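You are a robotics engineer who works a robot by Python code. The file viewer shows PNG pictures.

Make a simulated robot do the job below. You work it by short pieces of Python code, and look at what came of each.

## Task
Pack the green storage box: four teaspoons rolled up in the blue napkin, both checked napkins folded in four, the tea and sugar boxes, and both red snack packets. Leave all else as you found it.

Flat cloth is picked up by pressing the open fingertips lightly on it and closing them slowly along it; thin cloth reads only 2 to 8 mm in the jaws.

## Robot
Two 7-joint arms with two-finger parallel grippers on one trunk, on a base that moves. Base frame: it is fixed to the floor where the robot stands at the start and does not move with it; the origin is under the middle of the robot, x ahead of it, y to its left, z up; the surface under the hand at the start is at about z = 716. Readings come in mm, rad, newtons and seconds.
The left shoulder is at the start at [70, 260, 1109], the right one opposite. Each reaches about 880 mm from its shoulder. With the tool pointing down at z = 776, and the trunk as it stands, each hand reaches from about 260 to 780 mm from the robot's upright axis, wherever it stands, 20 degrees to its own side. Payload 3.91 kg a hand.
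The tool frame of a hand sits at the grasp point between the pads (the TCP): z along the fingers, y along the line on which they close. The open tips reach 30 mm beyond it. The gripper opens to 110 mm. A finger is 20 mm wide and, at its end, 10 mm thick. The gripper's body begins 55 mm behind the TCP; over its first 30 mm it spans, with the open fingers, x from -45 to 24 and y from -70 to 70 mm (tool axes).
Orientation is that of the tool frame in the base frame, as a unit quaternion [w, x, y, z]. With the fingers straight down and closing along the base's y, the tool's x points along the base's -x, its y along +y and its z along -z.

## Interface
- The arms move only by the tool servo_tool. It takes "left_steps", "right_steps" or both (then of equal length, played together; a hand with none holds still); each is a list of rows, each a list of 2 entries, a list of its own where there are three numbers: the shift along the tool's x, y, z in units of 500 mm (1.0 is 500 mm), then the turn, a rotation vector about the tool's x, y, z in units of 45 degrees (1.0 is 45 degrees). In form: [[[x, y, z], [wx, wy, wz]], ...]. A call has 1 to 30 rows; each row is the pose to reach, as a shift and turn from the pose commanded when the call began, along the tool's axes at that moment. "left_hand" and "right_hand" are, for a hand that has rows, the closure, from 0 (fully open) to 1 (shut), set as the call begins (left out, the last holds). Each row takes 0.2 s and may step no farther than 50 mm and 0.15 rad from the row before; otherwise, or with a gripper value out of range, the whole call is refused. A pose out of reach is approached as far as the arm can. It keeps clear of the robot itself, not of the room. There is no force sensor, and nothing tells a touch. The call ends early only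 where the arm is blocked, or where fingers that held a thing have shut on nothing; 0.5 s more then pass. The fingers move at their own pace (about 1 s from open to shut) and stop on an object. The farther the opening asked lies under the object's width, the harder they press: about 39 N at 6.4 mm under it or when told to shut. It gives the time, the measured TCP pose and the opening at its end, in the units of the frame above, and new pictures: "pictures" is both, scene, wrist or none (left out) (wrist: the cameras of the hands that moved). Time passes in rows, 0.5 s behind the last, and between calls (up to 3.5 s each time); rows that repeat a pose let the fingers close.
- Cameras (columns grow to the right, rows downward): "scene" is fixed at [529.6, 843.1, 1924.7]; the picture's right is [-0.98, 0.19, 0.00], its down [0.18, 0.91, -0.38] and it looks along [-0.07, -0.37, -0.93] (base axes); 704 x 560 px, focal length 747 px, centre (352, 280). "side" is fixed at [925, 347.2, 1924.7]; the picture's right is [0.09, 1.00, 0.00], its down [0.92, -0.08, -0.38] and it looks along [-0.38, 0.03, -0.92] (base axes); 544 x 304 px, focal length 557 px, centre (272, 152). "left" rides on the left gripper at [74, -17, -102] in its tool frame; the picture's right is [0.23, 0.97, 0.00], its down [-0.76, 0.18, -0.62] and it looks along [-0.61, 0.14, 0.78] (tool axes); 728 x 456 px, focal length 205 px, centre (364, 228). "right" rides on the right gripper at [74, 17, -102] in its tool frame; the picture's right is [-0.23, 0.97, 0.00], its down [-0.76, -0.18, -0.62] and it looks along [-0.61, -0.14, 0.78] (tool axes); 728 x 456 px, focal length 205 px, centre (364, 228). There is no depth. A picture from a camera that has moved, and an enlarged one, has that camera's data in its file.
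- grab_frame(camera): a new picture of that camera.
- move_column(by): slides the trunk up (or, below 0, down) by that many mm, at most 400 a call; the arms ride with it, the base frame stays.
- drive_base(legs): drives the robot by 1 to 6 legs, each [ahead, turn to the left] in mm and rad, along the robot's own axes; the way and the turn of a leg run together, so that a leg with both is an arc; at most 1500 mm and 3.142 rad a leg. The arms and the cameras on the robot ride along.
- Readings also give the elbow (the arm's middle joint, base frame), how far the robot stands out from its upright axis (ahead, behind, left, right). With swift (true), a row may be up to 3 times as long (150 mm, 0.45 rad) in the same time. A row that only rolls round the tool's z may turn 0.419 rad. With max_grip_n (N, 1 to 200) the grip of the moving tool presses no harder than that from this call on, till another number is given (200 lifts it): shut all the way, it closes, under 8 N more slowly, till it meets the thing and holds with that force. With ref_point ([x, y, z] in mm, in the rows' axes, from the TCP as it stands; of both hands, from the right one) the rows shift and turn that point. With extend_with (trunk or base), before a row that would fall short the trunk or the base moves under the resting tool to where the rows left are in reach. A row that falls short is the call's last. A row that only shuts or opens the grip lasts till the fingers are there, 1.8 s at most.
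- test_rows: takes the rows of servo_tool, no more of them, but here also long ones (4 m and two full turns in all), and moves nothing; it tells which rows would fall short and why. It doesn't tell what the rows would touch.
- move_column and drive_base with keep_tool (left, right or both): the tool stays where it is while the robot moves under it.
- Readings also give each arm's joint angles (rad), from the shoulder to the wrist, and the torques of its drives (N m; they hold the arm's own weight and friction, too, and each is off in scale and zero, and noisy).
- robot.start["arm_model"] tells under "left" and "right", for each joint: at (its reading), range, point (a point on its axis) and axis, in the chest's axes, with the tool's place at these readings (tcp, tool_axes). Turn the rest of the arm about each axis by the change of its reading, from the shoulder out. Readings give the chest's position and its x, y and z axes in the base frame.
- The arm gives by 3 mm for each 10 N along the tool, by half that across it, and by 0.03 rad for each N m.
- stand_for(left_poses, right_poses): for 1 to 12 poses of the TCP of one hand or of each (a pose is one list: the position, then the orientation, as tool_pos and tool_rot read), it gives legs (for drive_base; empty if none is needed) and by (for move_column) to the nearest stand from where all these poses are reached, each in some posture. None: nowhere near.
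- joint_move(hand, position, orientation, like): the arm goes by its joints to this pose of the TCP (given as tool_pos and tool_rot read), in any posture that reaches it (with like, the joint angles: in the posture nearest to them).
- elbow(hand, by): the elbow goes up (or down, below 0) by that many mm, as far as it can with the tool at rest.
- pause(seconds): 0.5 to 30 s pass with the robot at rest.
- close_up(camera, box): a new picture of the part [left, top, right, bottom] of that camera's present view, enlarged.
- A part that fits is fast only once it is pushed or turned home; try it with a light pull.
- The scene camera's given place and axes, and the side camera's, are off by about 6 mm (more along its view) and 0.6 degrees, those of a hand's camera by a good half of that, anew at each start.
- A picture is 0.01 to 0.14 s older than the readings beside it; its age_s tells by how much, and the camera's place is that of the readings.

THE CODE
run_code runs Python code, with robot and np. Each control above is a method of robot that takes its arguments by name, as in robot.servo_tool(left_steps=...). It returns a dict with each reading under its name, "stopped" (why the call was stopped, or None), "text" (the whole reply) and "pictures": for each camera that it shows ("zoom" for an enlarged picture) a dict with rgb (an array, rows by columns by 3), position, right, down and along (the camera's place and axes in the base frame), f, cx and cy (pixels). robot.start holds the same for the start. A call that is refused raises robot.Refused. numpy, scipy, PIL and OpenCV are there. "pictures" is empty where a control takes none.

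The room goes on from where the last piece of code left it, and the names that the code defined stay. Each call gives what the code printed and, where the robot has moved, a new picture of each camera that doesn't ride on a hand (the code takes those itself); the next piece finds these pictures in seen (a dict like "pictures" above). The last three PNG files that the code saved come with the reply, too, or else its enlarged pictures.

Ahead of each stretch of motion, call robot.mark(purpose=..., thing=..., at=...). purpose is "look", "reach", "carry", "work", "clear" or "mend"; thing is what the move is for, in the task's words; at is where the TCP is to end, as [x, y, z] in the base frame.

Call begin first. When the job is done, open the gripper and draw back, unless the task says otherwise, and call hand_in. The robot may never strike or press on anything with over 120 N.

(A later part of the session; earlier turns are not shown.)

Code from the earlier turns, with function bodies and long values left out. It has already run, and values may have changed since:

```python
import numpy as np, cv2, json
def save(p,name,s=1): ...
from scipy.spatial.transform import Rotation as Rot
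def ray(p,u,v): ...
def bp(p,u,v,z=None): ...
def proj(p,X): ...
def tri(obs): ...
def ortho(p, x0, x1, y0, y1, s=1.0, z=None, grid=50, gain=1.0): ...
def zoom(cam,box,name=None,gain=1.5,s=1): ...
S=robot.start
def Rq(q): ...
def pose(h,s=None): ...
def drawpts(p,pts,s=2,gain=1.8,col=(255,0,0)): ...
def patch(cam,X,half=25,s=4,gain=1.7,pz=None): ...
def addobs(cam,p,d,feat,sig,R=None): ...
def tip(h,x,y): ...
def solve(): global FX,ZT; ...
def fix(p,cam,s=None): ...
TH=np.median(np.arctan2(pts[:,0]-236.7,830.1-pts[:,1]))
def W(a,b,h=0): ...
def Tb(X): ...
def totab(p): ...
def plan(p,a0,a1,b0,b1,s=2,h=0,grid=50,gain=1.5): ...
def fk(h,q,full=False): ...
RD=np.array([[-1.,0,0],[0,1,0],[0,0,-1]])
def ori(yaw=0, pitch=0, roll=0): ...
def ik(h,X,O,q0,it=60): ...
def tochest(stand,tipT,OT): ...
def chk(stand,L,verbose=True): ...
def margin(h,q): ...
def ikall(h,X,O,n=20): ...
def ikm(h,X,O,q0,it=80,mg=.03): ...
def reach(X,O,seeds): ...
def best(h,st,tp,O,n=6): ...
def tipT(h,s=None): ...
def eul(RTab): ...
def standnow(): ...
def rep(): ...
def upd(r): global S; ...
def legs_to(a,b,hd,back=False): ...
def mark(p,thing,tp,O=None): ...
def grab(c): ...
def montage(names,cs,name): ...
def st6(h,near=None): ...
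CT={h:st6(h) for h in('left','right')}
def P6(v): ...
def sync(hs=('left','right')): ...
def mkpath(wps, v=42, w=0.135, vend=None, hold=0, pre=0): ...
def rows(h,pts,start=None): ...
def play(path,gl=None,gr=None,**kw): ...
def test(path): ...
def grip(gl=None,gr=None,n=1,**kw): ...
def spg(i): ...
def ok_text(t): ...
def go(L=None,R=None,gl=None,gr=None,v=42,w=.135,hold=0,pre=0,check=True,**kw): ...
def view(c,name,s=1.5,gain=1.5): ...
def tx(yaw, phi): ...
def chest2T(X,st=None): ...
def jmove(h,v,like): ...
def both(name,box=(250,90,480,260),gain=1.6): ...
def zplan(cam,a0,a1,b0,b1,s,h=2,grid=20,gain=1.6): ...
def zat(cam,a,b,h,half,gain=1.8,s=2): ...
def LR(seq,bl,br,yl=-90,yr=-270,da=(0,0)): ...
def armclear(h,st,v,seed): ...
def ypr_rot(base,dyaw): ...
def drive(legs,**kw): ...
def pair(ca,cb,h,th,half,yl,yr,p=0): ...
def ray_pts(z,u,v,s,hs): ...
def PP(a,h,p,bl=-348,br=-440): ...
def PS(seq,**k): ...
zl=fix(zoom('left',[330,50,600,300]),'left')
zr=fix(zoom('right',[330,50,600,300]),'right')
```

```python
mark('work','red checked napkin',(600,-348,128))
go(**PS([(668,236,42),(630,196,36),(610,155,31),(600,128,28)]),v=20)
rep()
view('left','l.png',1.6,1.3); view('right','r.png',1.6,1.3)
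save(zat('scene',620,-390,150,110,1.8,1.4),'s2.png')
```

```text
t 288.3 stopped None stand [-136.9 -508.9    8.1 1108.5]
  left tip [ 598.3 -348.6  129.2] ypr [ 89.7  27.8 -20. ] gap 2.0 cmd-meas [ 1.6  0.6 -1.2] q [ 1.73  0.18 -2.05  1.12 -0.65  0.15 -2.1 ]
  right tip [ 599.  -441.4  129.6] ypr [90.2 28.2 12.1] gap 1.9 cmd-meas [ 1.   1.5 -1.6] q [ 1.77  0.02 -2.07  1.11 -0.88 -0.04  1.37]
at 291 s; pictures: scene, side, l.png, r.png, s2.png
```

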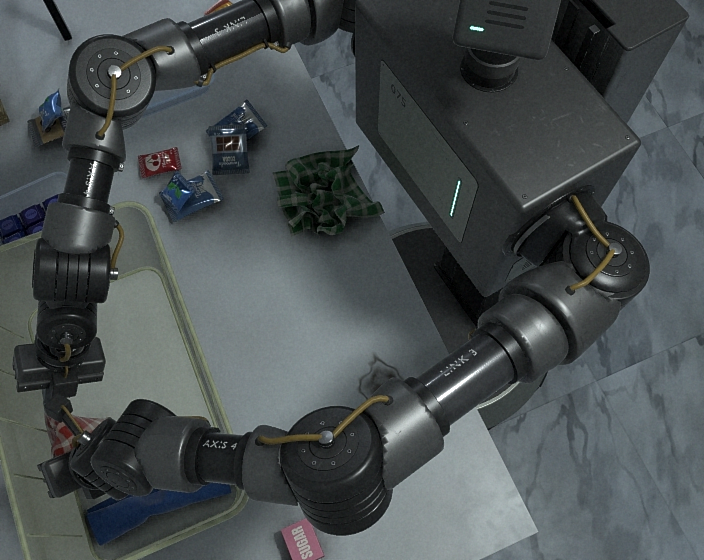

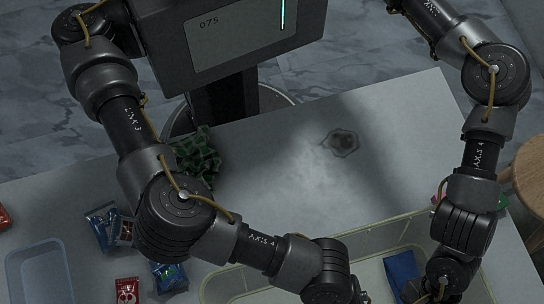

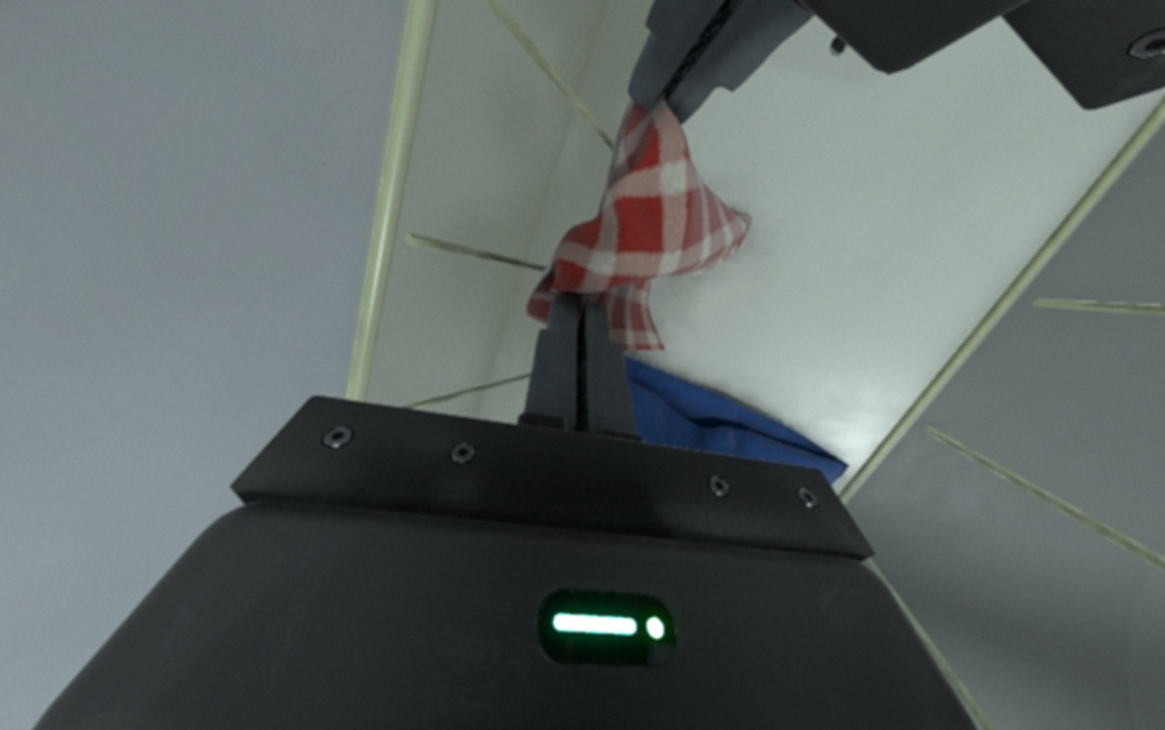

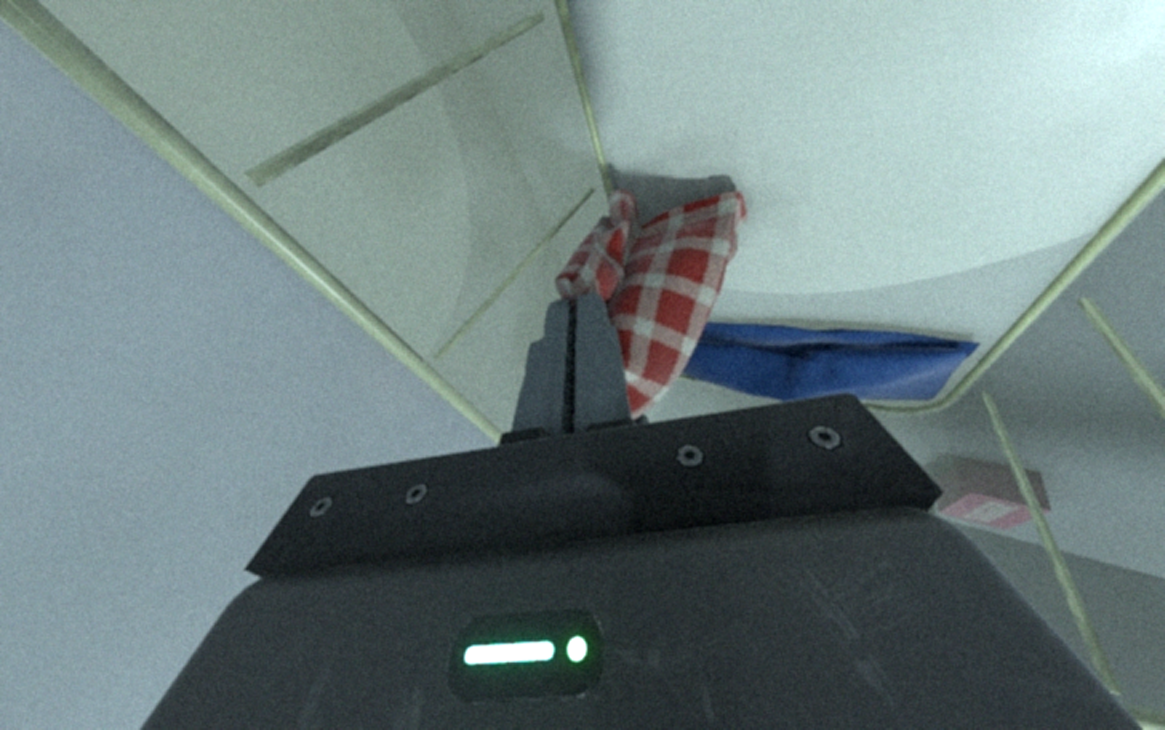

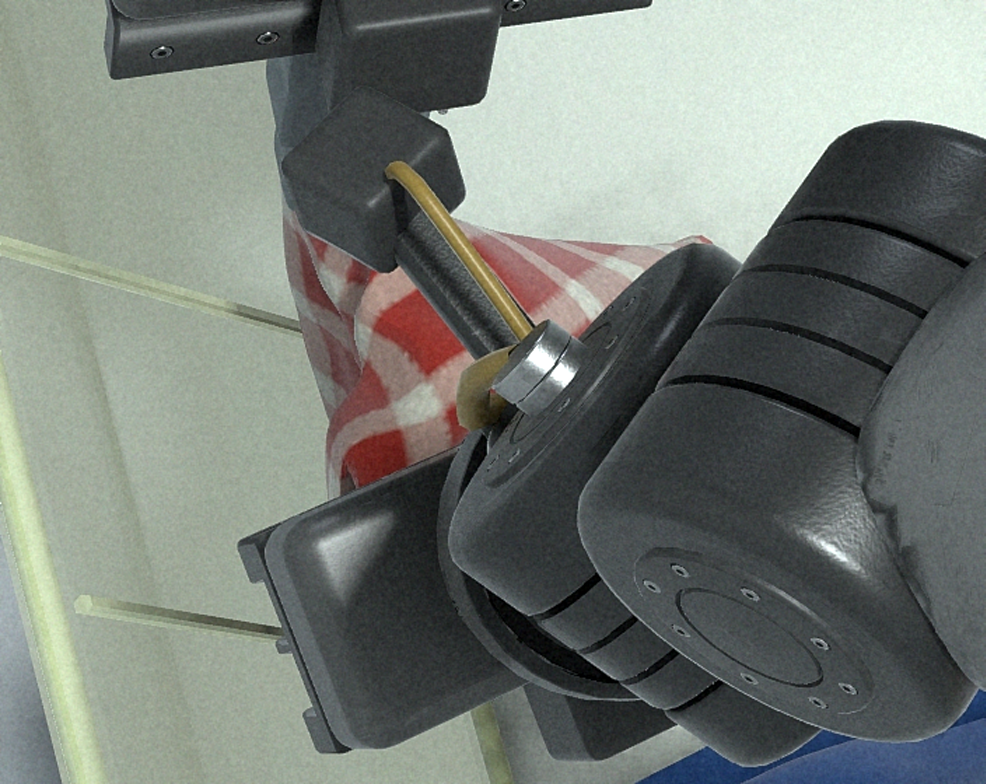

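```python
zl=fix(zoom('left',[300,40,520,250]),'left'); save(np.clip(zl['rgb']*1.6,0,255).astype('u1'),'p2.png',1.8)
zr=fix(zoom('right',[310,90,510,280]),'right'); save(np.clip(zr['rgb']*1.5,0,255).astype('u1'),'p3.png',1.8)
```

```text
at 291 s; pictures: p2.png, p3.png
```

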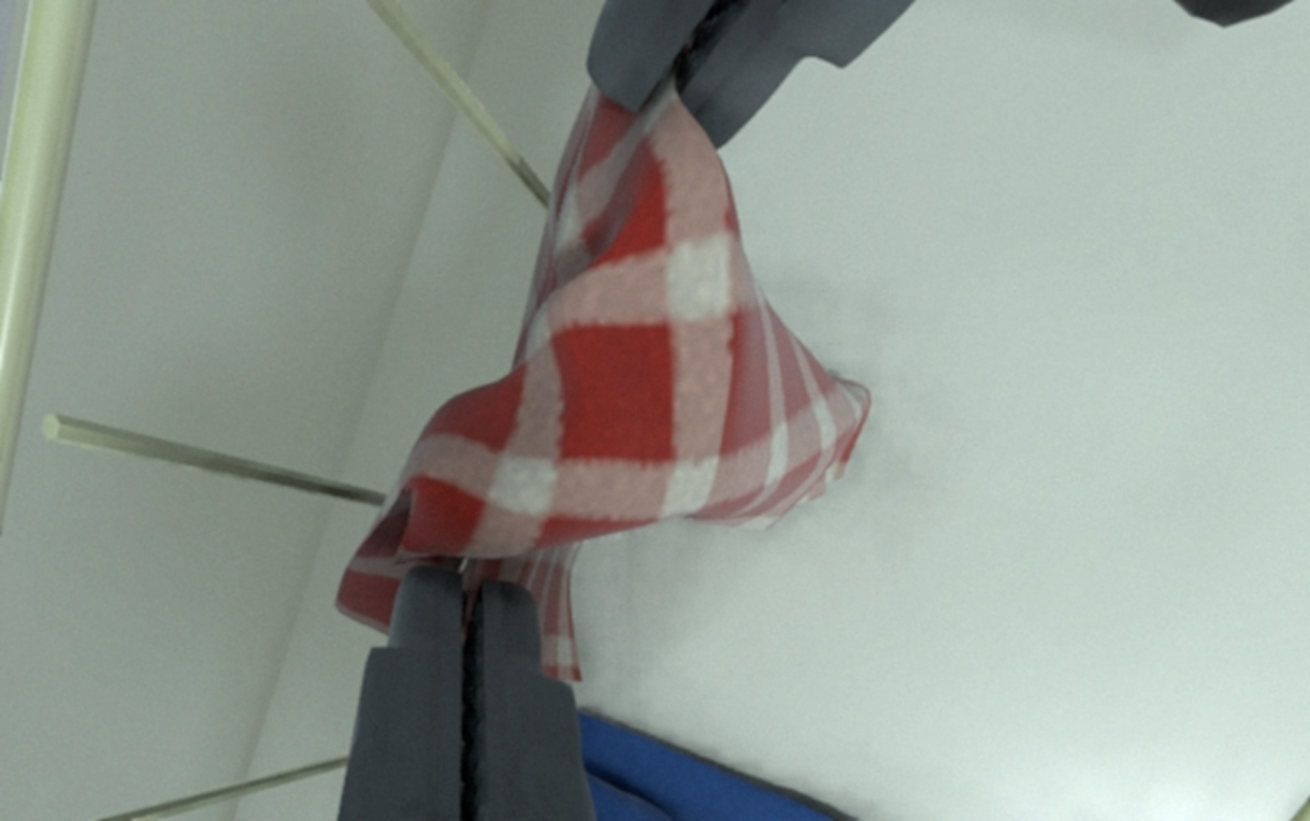

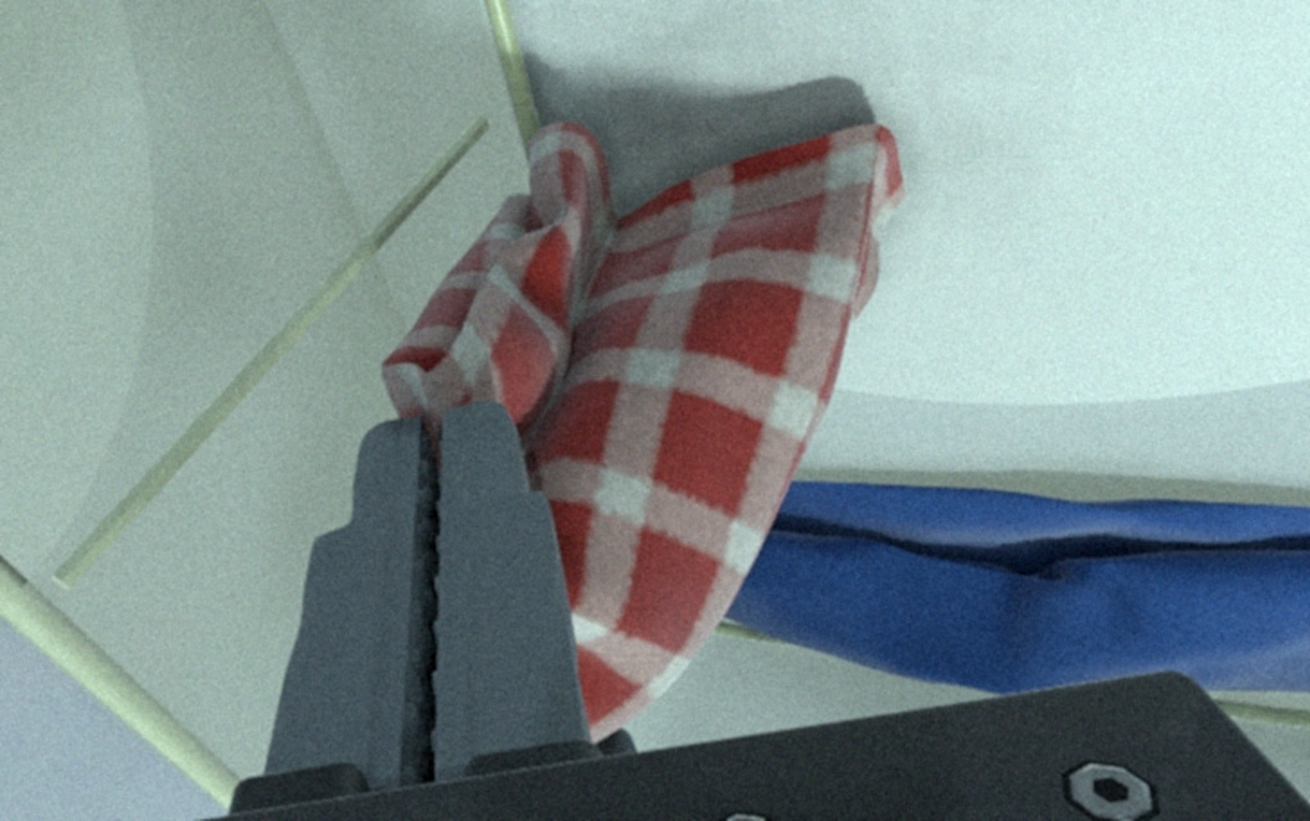

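```python
print('origin',Tb([0,0,715]).round(0),'TH',np.degrees(TH),S['stands out'],S['trunk travel left (down, up)'])
for a,b in [((565,125),None),((885,128),(868,392))]:
    if b: X,e=tri([(zr,a[0]/1.8,a[1]/1.8),(zl,b[0]/1.8,b[1]/1.8)]); print(Tb(X).round(1),np.round(e,1))
    else: print([Tb(bp(zr,a[0]/1.8,a[1]/1.8,715+h)).round(0) for h in(15,25)])
print('inner corner',[Tb(bp(zl,580/1.8,680/1.8,715+h)).round(0) for h in(12,20)])
save(plan(grab('scene'),-1100,100,-1400,300,0.6,h=-715,grid=100,gain=1.6),'p1.png')
am=robot.start['arm_model']; print([j['range'] for j in am['left']['joints']] if 'joints' in am['left'] else am['left'])
```

```text
origin [-400. -765.    0.] TH 11.688788309653782 [770.0, 280.0, 390.0, 330.0] [-619.0, 321.0]
[array([ 622., -441.,   15.]), array([ 618., -446.,   25.])]
[ 552.8 -430.    11.9] [0. 0.]
inner corner [array([ 593., -323.,   12.]), array([ 592., -324.,   20.])]
{'at': [-0.58503, 2.20435, 0.39828, 2.01778, -1.08769, 0.34435, 2.41135], 'range': [[-1.15192, 2.96706], [-0.40143, 2.56563], [-2.56563, 2.56563], [0.03491, 2.51327], [-1.46608, 1.46608], [-2.00713, 2.00713], [-3.00197, 3.00197]], 'point': [[69.8, 187.5, 0.1], [69.8, 259.9, 0.2], [106.9, 351.3, 56.2], [222.7, 557.7, 179.3], [408.6, 448.3, 88.3], [428.1, 465.7, 15.3], [428.1, 465.8, -39.7]], 'axis': [[0.0, -1.0, -0.0003], [0.8338, 0.0001, -0.5521], [-0.3268, -0.8058, -0.4938], [-0.0867, 0.5458, -0.8334], [-0.7015, -0.6275, -0.338], [-0.6667, 0.7453, 0.0001], [-0.0002, -0.0004, 1.0]], 'slides': [False, False, False, False, False, False, False], 'tcp': [428.2, 465.8, -174.7], 'tool_axes': [[-1.0, 0.0004, -0.0002], [0.0004, 1.0, 0.0004], [0.0002, 0.0004, -1.0]]}
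at 291 s; pictures: p1.png
```

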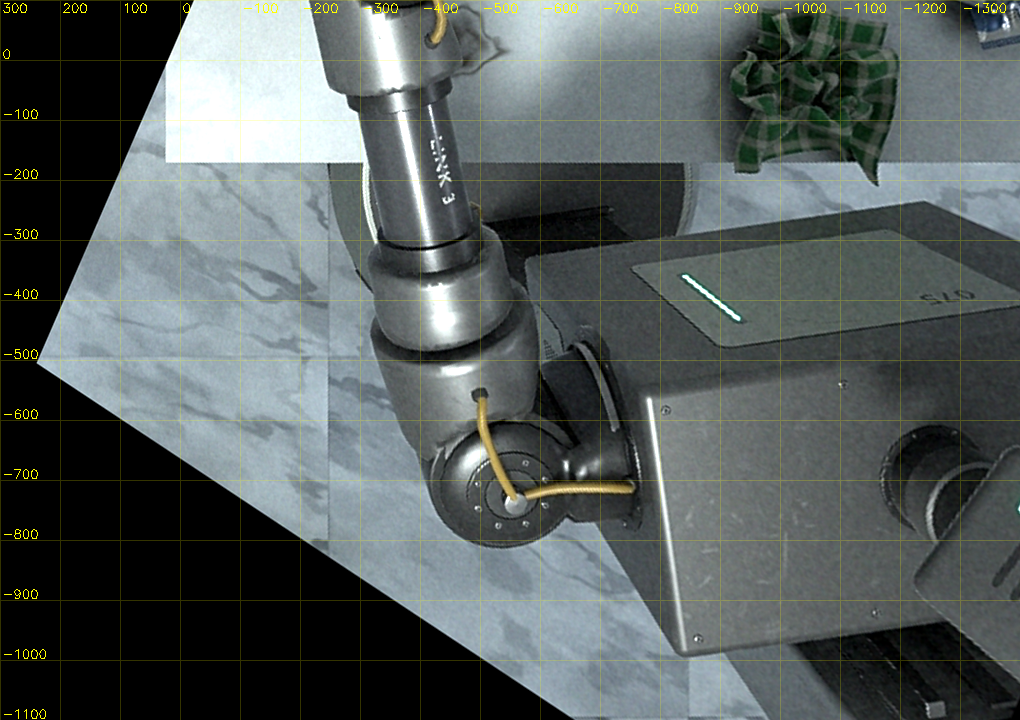

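```python
_oldO={h:ori(*CT[h][3:]) for h in CT}
def ori(yaw=0,pitch=0,roll=0):
    return Rot.from_euler('y',-pitch,degrees=True).as_matrix()@Rot.from_euler('x',roll,degrees=True).as_matrix()@Rot.from_euler('z',yaw,degrees=True).as_matrix()@RD
def eul(RTab):
    p,r,y=Rot.from_matrix(RTab@RD.T).as_euler('YXZ',degrees=True); return np.array([y,-p,r])
for h in CT:
    e=eul(_oldO[h]); e[0]+=360*np.round((CT[h][3]-e[0])/360); CT[h][3:]=e
print(CT, [np.abs(ori(*CT[h][3:])-_oldO[h]).max() for h in CT])
def chain(h,st,seq,q0):
    q=np.array(q0); out=[]
    prev=None
    for v in seq:
        v=np.array(v,float)
        for t in (np.linspace(0,1,5)[1:] if prev is not None else [1]):
            x=v if prev is None else prev*(1-t)+v*t
            X,Oc=tochest(st,x[:3],ori(*x[3:])); q,e=ik(h,X,Oc,q,60)
        pts=chest2T(fk(h,q,True)[2],st); prev=v
        out.append((v.round(0).tolist(),q.round(2).tolist(),round(float(e),1),round(float(margin(h,q).min()),2),'elb',pts[3].round(0).tolist(),'w',pts[4].round(0).tolist()))
    for o in out: print('   ',*o)
    return q
qL=np.array(S['left_joint angles']);qR=np.array(S['right_joint angles'])
for st in [(-500,-560,8,1109),(-540,-520,4,1109),(-540,-520,4,950)]:
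    print(st)
    chain('left',st,[[-45,-424,80,-270,0,-20],[95,-424,10,-270,-10,-20],[-40,-424,60,-270,45,-20],[-3,-424,0,-270,75,-20],[-3,-424,0,-270,90,-20]],qL)
    chain('right',st,[[-45,-516,80,-270,0,12],[95,-516,10,-270,-10,12],[-40,-516,60,-270,45,12],[-3,-516,0,-270,75,12],[-3,-516,0,-270,90,12]],qR)
```

```text
{'left': array([ 600.        , -348.        ,  128.        , -260.30330988,
         29.50262928,  -17.57691773]), 'right': array([ 600.        , -440.        ,  128.        , -275.69863799,
         28.52797833,   10.57807052])} [np.float64(5.900610016620733e-16), np.float64(3.885780586188048e-16)]
(-500, -560, 8, 1109)
    [-45.0, -424.0, 80.0, -270.0, 0.0, -20.0] [1.74, 0.41, -1.98, 1.93, -0.85, 0.1, -1.76] 0.0 0.58 elb [-133.0, -120.0, 444.0] w [-53.0, -324.0, 360.0]
    [95.0, -424.0, 10.0, -270.0, -10.0, -20.0] [1.58, 0.02, -2.2, 0.89, -0.87, 0.74, -2.18] 0.0 0.37 elb [-90.0, -256.0, 378.0] w [100.0, -357.0, 284.0]
    [-40.0, -424.0, 60.0, -270.0, 45.0, -20.0] [1.42, 0.56, -2.0, 2.3, -0.45, -1.07, -2.32] 0.3 0.21 elb [-165.0, -71.0, 331.0] w [-164.0, -293.0, 255.0]
    [-3.0, -424.0, 0.0, -270.0, 75.0, -20.0] [1.42, 0.27, -2.54, 1.92, 0.67, -1.07, -2.97] 98.6 0.03 elb [-121.0, -159.0, 314.0] w [-142.0, -303.0, 131.0]
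    [-3.0, -424.0, 0.0, -270.0, 90.0, -20.0] [1.4, 0.18, -2.54, 1.78, 0.7, -1.12, -2.97] 162.9 0.03 elb [-112.0, -192.0, 304.0] w [-121.0, -329.0, 114.0]
    [-45.0, -516.0, 80.0, -270.0, 0.0, 12.0] [1.72, 0.19, -1.87, 1.91, -1.06, -0.01, 1.84] 0.0 0.4 elb [-18.0, -800.0, 440.0] w [-44.0, -578.0, 371.0]
    [95.0, -516.0, 10.0, -270.0, -10.0, 12.0] [1.57, 0.03, -2.06, 1.01, -1.0, 0.49, 1.25] 0.0 0.43 elb [-22.0, -739.0, 381.0] w [110.0, -564.0, 296.0]
    [-40.0, -516.0, 60.0, -270.0, 45.0, 12.0] [1.77, -0.37, -2.32, 2.19, -1.44, -0.83, 2.8] 6.1 0.03 elb [-78.0, -604.0, 443.0] w [-216.0, -521.0, 273.0]
    [-3.0, -516.0, 0.0, -270.0, 75.0, 12.0] [1.37, -0.37, -2.54, 1.58, -1.44, -1.28, 2.47] 85.4 0.03 elb [-86.0, -609.0, 299.0] w [-162.0, -485.0, 116.0]
    [-3.0, -516.0, 0.0, -270.0, 90.0, 12.0] [1.23, -0.14, -2.54, 1.7, -0.32, -1.98, 1.24] 25.3 0.03 elb [-65.0, -692.0, 246.0] w [-162.0, -572.0, 70.0]
(-540, -520, 4, 1109)
    [-45.0, -424.0, 80.0, -270.0, 0.0, -20.0] [1.73, 0.37, -1.97, 1.82, -0.86, 0.13, -1.75] 0.0 0.6 elb [-137.0, -120.0, 440.0] w [-55.0, -324.0, 360.0]
    [95.0, -424.0, 10.0, -270.0, -10.0, -20.0] [1.53, -0.08, -2.3, 0.62, -0.86, 0.9, -2.19] 0.2 0.27 elb [-111.0, -281.0, 359.0] w [92.0, -365.0, 279.0]
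    [-40.0, -424.0, 60.0, -270.0, 45.0, -20.0] [1.43, 0.49, -1.94, 2.21, -0.61, -1.05, -2.14] 0.1 0.3 elb [-158.0, -79.0, 334.0] w [-163.0, -302.0, 263.0]
    [-3.0, -424.0, 0.0, -270.0, 75.0, -20.0] [1.39, 0.23, -2.54, 1.83, 0.72, -1.11, -2.97] 78.6 0.03 elb [-132.0, -163.0, 303.0] w [-155.0, -300.0, 114.0]
    [-3.0, -424.0, 0.0, -270.0, 90.0, -20.0] [1.35, 0.14, -2.54, 1.65, 0.75, -1.15, -2.97] 141.4 0.03 elb [-130.0, -196.0, 286.0] w [-134.0, -326.0, 92.0]
    [-45.0, -516.0, 80.0, -270.0, 0.0, 12.0] [1.73, 0.21, -1.91, 1.78, -1.03, 0.08, 1.64] 0.0 0.44 elb [-76.0, -799.0, 443.0] w [-51.0, -578.0, 371.0]
    [95.0, -516.0, 10.0, -270.0, -10.0, 12.0] [1.54, -0.15, -2.27, 0.61, -0.99, 0.79, 1.05] 0.2 0.26 elb [-88.0, -671.0, 363.0] w [95.0, -546.0, 288.0]
    [-40.0, -516.0, 60.0, -270.0, 45.0, 12.0] [1.66, -0.11, -2.17, 2.13, -1.44, -0.96, 2.39] 0.0 0.03 elb [-84.0, -682.0, 411.0] w [-199.0, -526.0, 280.0]
    [-3.0, -516.0, 0.0, -270.0, 75.0, 12.0] [1.67, -0.37, -2.54, 1.97, -1.44, -1.11, 2.97] 139.1 0.03 elb [-117.0, -597.0, 404.0] w [-208.0, -506.0, 209.0]
    [-3.0, -516.0, 0.0, -270.0, 90.0, 12.0] [1.64, -0.37, -2.54, 1.85, -1.44, -1.16, 2.97] 200.8 0.03 elb [-117.0, -597.0, 393.0] w [-191.0, -492.0, 198.0]
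(-540, -520, 4, 950)
    [-45.0, -424.0, 80.0, -270.0, 0.0, -20.0] [2.01, 0.4, -1.82, 1.84, -1.02, 0.42, -1.64] 0.0 0.45 elb [-169.0, -113.0, 381.0] w [-77.0, -327.0, 354.0]
    [95.0, -424.0, 10.0, -270.0, -10.0, -20.0] [1.83, -0.02, -2.22, 0.82, -1.02, 0.99, -2.16] 0.1 0.35 elb [-117.0, -261.0, 315.0] w [87.0, -368.0, 275.0]
    [-40.0, -424.0, 60.0, -270.0, 45.0, -20.0] [1.93, 0.39, -1.85, 2.4, -1.1, -0.71, -1.41] 0.0 0.11 elb [-156.0, -116.0, 354.0] w [-192.0, -336.0, 282.0]
    [-3.0, -424.0, 0.0, -270.0, 75.0, -20.0] [1.6, 0.21, -2.11, 2.26, -1.4, -1.64, -1.21] 0.0 0.07 elb [-117.0, -179.0, 229.0] w [-188.0, -376.0, 125.0]
    [-3.0, -424.0, 0.0, -270.0, 90.0, -20.0] [1.56, 0.13, -2.32, 2.17, -1.15, -1.98, -1.36] 0.3 0.03 elb [-114.0, -202.0, 211.0] w [-186.0, -373.0, 70.0]
    [-45.0, -516.0, 80.0, -270.0, 0.0, 12.0] [2.0, 0.24, -1.74, 1.79, -1.19, 0.38, 1.7] 0.0 0.28 elb [-106.0, -811.0, 387.0] w [-73.0, -580.0, 365.0]
    [95.0, -516.0, 10.0, -270.0, -10.0, 12.0] [1.84, -0.1, -2.2, 0.77, -1.18, 0.91, 1.05] 0.1 0.29 elb [-92.0, -686.0, 316.0] w [89.0, -542.0, 283.0]
    [-40.0, -516.0, 60.0, -270.0, 45.0, 12.0] [2.05, -0.01, -1.9, 2.32, -1.44, -0.56, 2.37] 0.0 0.03 elb [-115.0, -719.0, 399.0] w [-222.0, -546.0, 282.0]
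    [-3.0, -516.0, 0.0, -270.0, 75.0, 12.0] [1.95, -0.37, -2.5, 2.11, -1.44, -1.08, 2.73] 59.3 0.03 elb [-133.0, -598.0, 341.0] w [-199.0, -517.0, 131.0]
    [-3.0, -516.0, 0.0, -270.0, 90.0, 12.0] [1.87, -0.37, -2.54, 1.94, -1.44, -1.2, 2.59] 113.7 0.03 elb [-125.0, -598.0, 313.0] w [-171.0, -500.0, 105.0]
at 291 s; pictures: none, as the robot has not moved
```

```python
def bestq(h,st,v,seeds):
    X,Oc=tochest(st,v[:3],ori(*v[3:])); res=[]
    for s in seeds:
        q,e=ik(h,X,Oc,s,80)
        if e<1: res.append(q)
    return max(res,key=lambda q:margin(h,q).min()) if res else None
sd=lambda q7:[[1.3,.4,-2.,2.,-.8,-1.4,q7],[1.6,.2,-2.1,2.2,-1.3,-1.6,q7],[1.0,.5,-1.6,1.8,-.6,-1.2,q7],[.7,.3,-1.0,1.6,-.5,-.8,q7],[1.7,.3,-2.0,1.7,-.9,-.9,q7]]
for a0 in(-560,-620,-690):
  for z in(1109,950,820):
    st=(a0,-470,0,z); o=[]
    for h,v,q7 in[('left',[-3,-424,0,-270,80,-20],-1.6),('left',[-3,-424,0,-90,80,-14],1.6),('right',[-3,-516,0,-270,80,14],1.6)]:
        q=bestq(h,st,v,sd(q7)); o.append(None if q is None else (q.round(1).tolist(),round(float(margin(h,q).min()),2)))
    print(a0,z,*o,sep=' | ')
```

```text
-560 | 1109 | ([1.3, -0.1, -2.5, 1.7, -1.4, -1.8, -0.8], 0.03) | ([1.3, -0.0, -2.4, 1.7, -1.2, -1.8, 2.0], 0.18) | ([1.3, -0.0, -2.4, 1.7, -1.2, -1.8, 2.0], 0.18)
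-560 | 950 | ([1.7, 0.1, -2.3, 2.2, -0.9, -1.7, -1.5], 0.27) | ([1.5, 0.2, -2.1, 2.2, -0.8, -1.7, 1.2], 0.27) | ([1.5, 0.2, -2.1, 2.2, -0.8, -1.7, 1.2], 0.27)
-560 | 820 | ([1.5, 0.5, -1.7, 2.4, -0.3, -1.5, -2.7], 0.14) | ([1.2, 0.5, -1.4, 2.4, -0.3, -1.6, 0.2], 0.16) | ([1.2, 0.5, -1.4, 2.4, -0.3, -1.6, 0.2], 0.16)
-620 | 1109 | None | ([1.1, 0.1, -2.5, 1.5, 1.4, -1.1, -0.4], 0.05) | ([1.1, 0.1, -2.5, 1.5, 1.4, -1.1, -0.4], 0.05)
-620 | 950 | None | ([1.7, 0.1, -2.3, 2.0, -1.1, -1.5, 1.8], 0.3) | ([1.7, 0.1, -2.3, 2.0, -1.1, -1.5, 1.8], 0.3)
-620 | 820 | ([2.0, 0.3, -2.3, 2.2, -0.0, -1.3, -2.4], 0.3) | ([1.3, 0.4, -1.2, 2.2, -1.1, -1.5, 0.7], 0.36) | ([1.3, 0.4, -1.2, 2.2, -1.1, -1.5, 0.7], 0.36)
-690 | 1109 | None | ([1.2, 0.1, -2.5, 1.3, 0.9, -1.0, 0.1], 0.08) | ([1.2, 0.1, -2.5, 1.3, 0.9, -1.0, 0.0], 0.1)
-690 | 950 | ([1.6, 0.2, -2.5, 1.8, 0.7, -1.1, -2.9], 0.05) | ([1.7, 0.2, -2.5, 1.8, 0.5, -1.3, 0.5], 0.03) | ([1.7, 0.2, -2.5, 1.8, 0.5, -1.3, 0.5], 0.03)
-690 | 820 | ([1.8, 0.4, -2.1, 1.9, 0.0, -1.1, -2.7], 0.34) | ([1.9, 0.3, -2.1, 1.9, -0.4, -1.2, 0.9], 0.5) | ([1.9, 0.3, -2.1, 1.9, -0.4, -1.2, 0.9], 0.5)
at 291 s; pictures: none, as the robot has not moved
```

```python
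def PP(a,h,p,bl=-348,br=-440): return [a,bl,h,-270,p,-20],[a,br,h,-270,p,12]
mark('mend','red checked napkin',(-50,-450,130))
go(L=[[578,-348,230,-266,22,-19],[500,-350,305,-264,14,-20],[372,-353,305,-262,8,-20]],R=[[580,-440,230,-270,22,11],[508,-441.5,305,-266,14,12],[385,-444,305,-262,8,12]],v=40)
drive([[-425,float(np.radians(-8))]])
upd(robot.move_column(by=-170)); sync(); rep(); print(CT)
view('left','l.png',1.4,1.3); view('right','r.png',1.4,1.3)
save(zat('scene',CT['left'][0],-490,80,150,1.8,1.4),'s2.png')
```

```text
t 296.9 stopped None stand [-5.5730e+02 -5.3980e+02  4.0000e-01  1.1094e+03]
  left tip [ -33.7 -454.   306.3] ypr [ 89.7   5.2 -20.8] gap 2.0 cmd-meas [0. 0. 0.] q [ 2.15  0.45 -1.82  1.81 -1.04  0.47 -1.64]
  right tip [ -32.8 -546.6  306.8] ypr [90.3  9.6 11. ] gap 1.9 cmd-meas [-0. -0.  0.] q [ 2.15  0.17 -1.75  1.69 -1.21  0.39  1.6 ]
t 299.6 stopped None stand [-5.567e+02 -5.398e+02  4.000e-01  9.400e+02]
  left tip [ -32.5 -453.8  136.7] ypr [ 89.9   5.3 -20.9] gap 2.0 cmd-meas [-0. -0.  0.] q [ 2.15  0.45 -1.82  1.81 -1.04  0.47 -1.64]
  right tip [ -32.1 -546.8  136.8] ypr [90.3  9.6 11. ] gap 1.9 cmd-meas [0. 0. 0.] q [ 2.15  0.17 -1.75  1.69 -1.21  0.39  1.6 ]
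{'left': array([ -32.51963383, -453.7658239 ,  136.68661347, -270.14988687,
          5.26839672,  -20.86960873]), 'right': array([ -32.09637313, -546.83993647,  136.76380001, -269.68283124,
          9.61216206,   10.99159377])}
at 300 s; pictures: scene, side, l.png, r.png, s2.png
```

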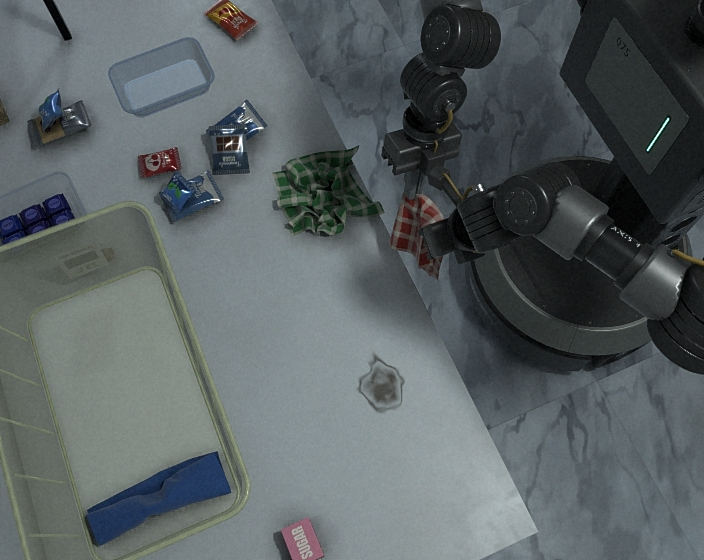

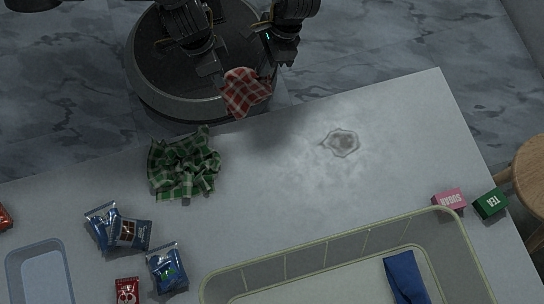

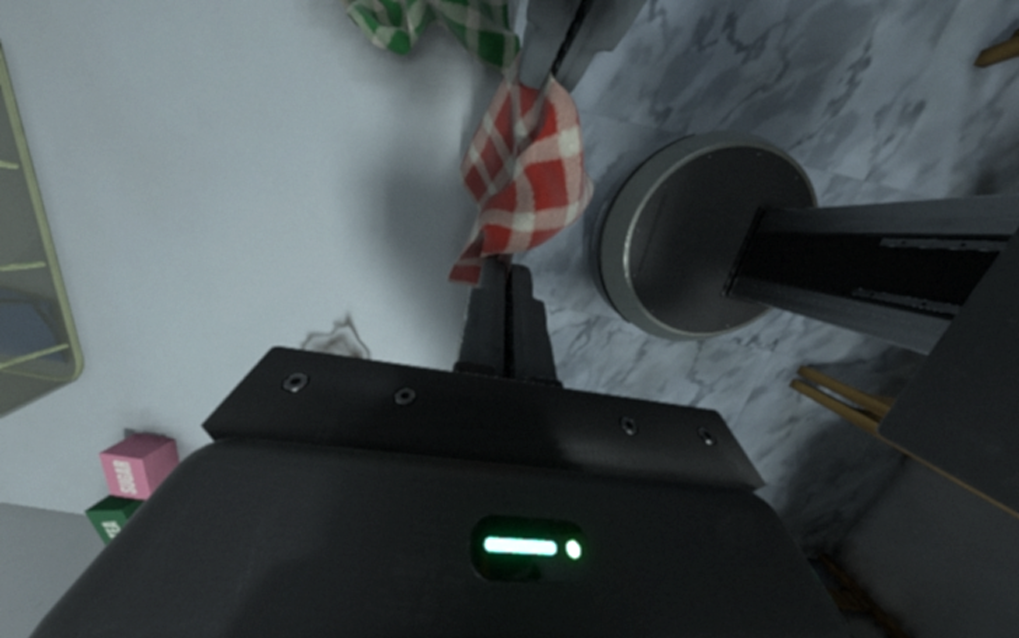

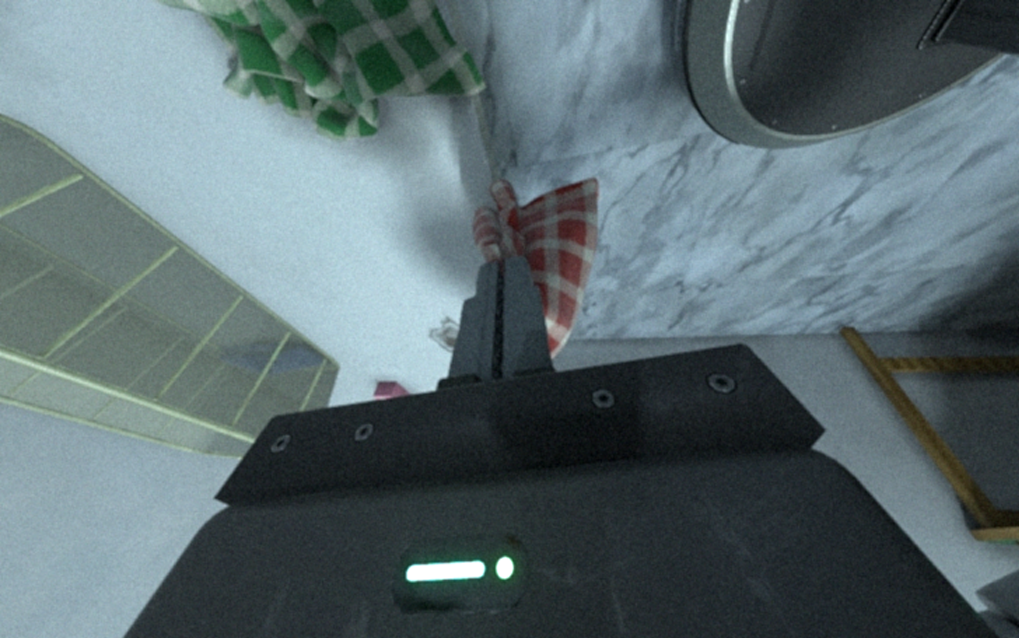

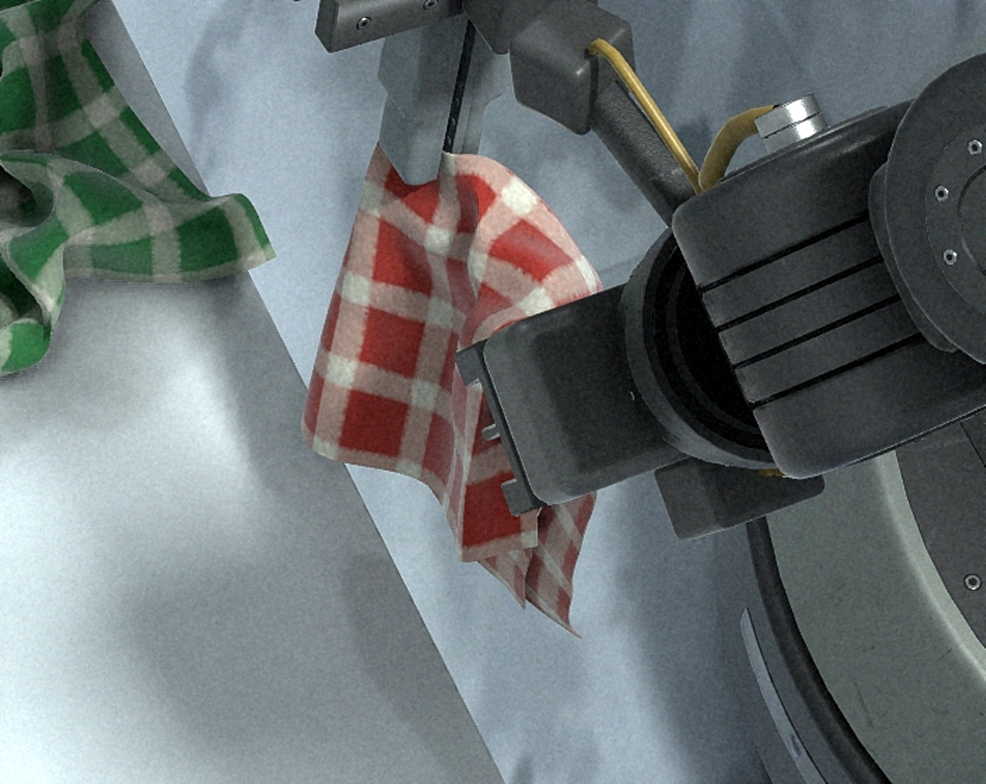

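```python
B=dict(bl=-444,br=-536)
mark('mend','red checked napkin',(40,-444,13))
go(**PS([(-58,110,4),(-58,48,0),(-28,24,-3),(8,15,-5),(40,13,-6)],**B),v=[26,26,18,14,12])
rep()
view('left','l.png',1.4,1.3); view('right','r.png',1.4,1.3)
save(zat('scene',0,-490,0,130,1.8,1.4),'s2.png')
```

```text
t 303.3 stopped None stand [-5.568e+02 -5.398e+02  4.000e-01  9.393e+02]
  left tip [  39.5 -444.2   12.7] ypr [ 90.   -6.  -20.1] gap 2.0 cmd-meas [0.5 0.2 0.3] q [ 1.89  0.29 -2.    1.34 -1.01  0.62 -1.95]
  right tip [  39.8 -535.7   12.8] ypr [90.1 -5.7 11.8] gap 1.9 cmd-meas [ 0.4 -0.3  0.2] q [ 1.89 -0.03 -2.    1.09 -1.14  0.66  1.23]
at 304 s; pictures: scene, side, l.png, r.png, s2.png
```

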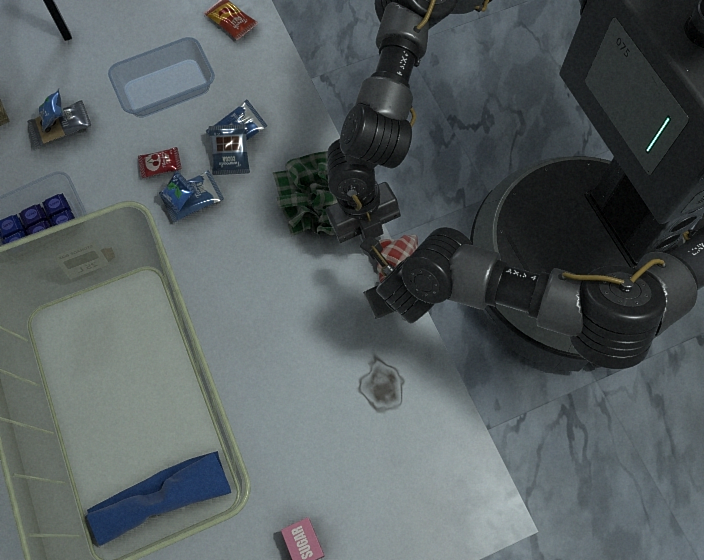

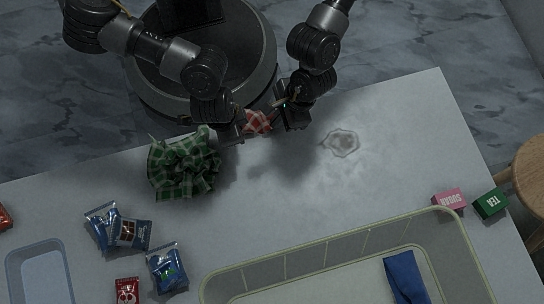

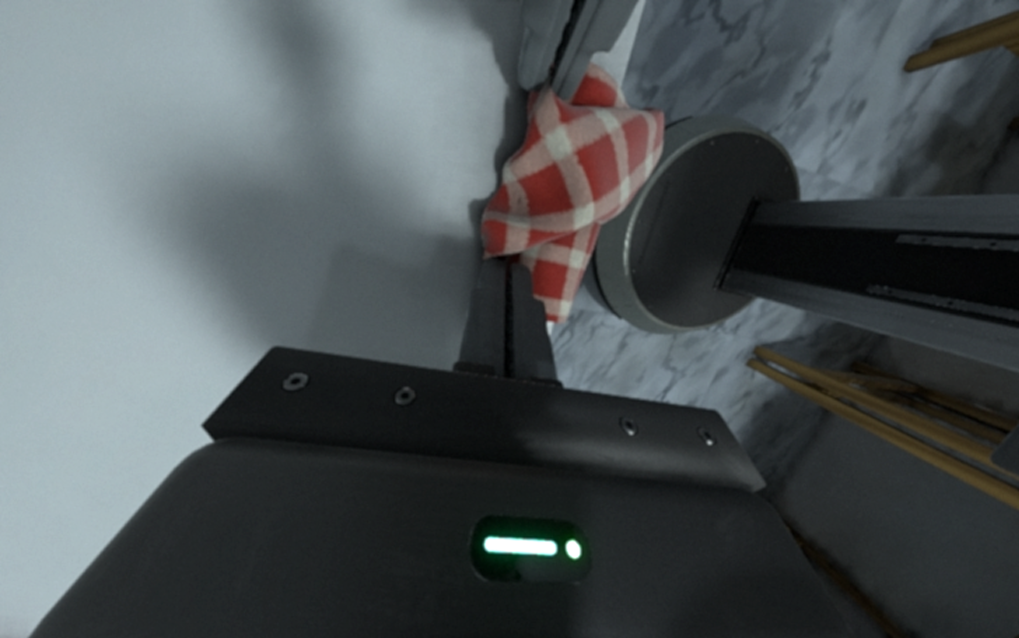

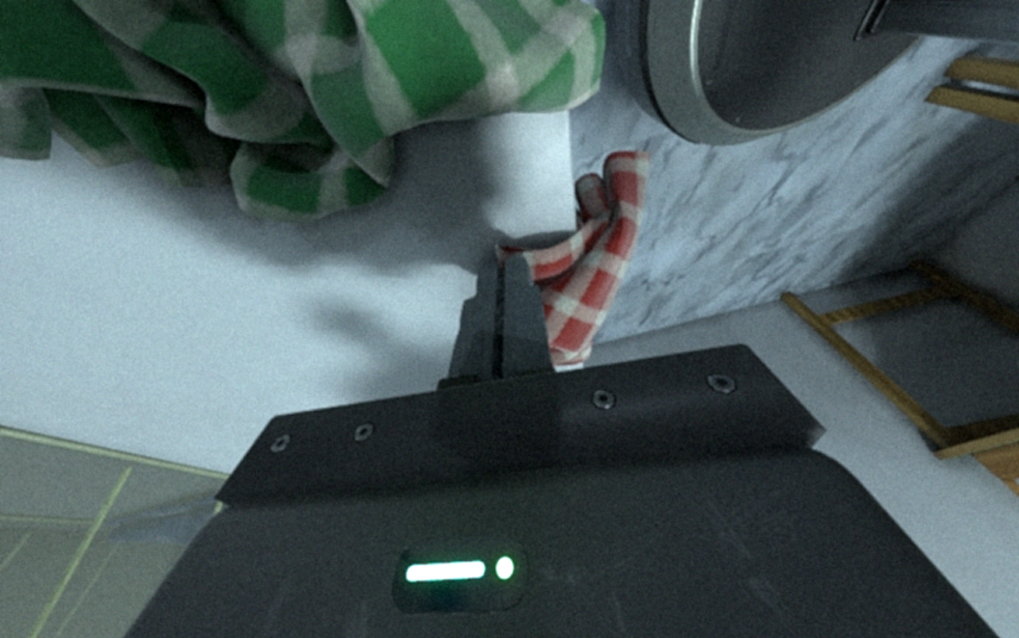

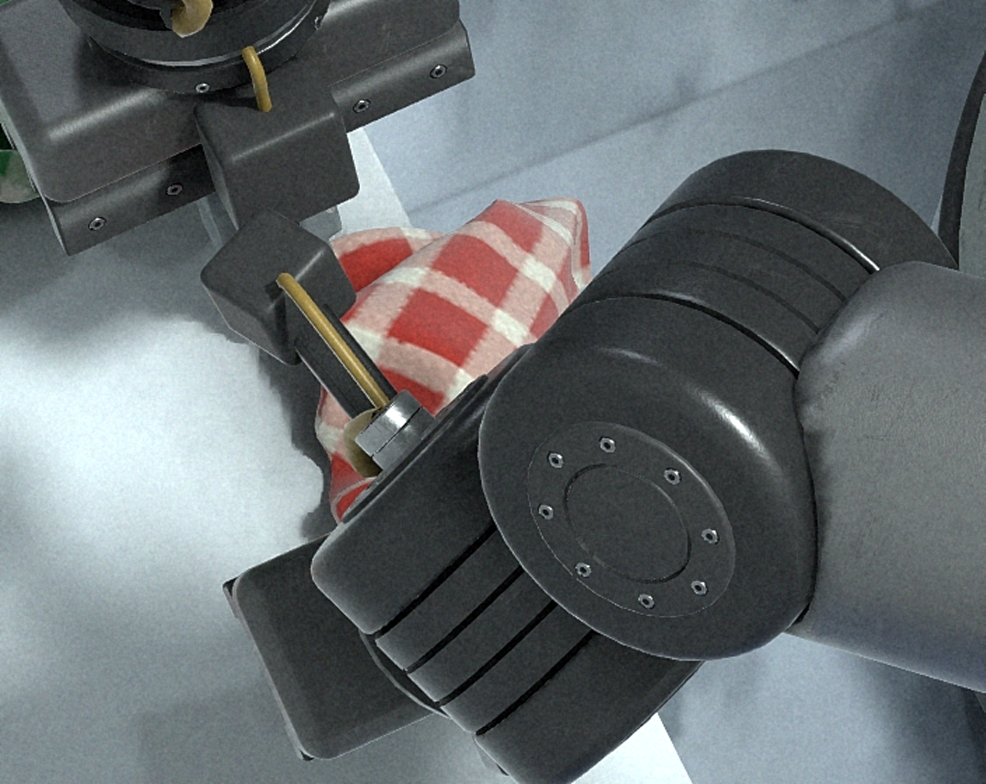

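```python
mark('mend','red checked napkin',(140,-444,11))
go(**PS([(90,12,2),(140,11,10)],**B),v=20)
rep()
view('left','l.png',1.4,1.3)
save(zplan('scene',-40,200,-600,-360,4,h=5,gain=1.7),'p1.png')
save(zplan('left',-40,200,-600,-360,4,h=5,gain=1.7),'p2.png')
```

```text
t 305.6 stopped None stand [-5.569e+02 -5.398e+02  4.000e-01  9.393e+02]
  left tip [ 139.8 -444.2   10.3] ypr [ 89.8   9.8 -20.1] gap 2.0 cmd-meas [0.1 0.1 0.7] q [ 1.86  0.21 -2.07  1.1  -0.87  0.51 -2.1 ]
  right tip [ 139.6 -535.5   11.1] ypr [90.  10.2 11.9] gap 1.9 cmd-meas [ 0.6 -0.6 -0.1] q [ 1.85 -0.12 -2.11  0.83 -1.01  0.55  1.1 ]
at 306 s; pictures: scene, side, l.png, p1.png, p2.png
```

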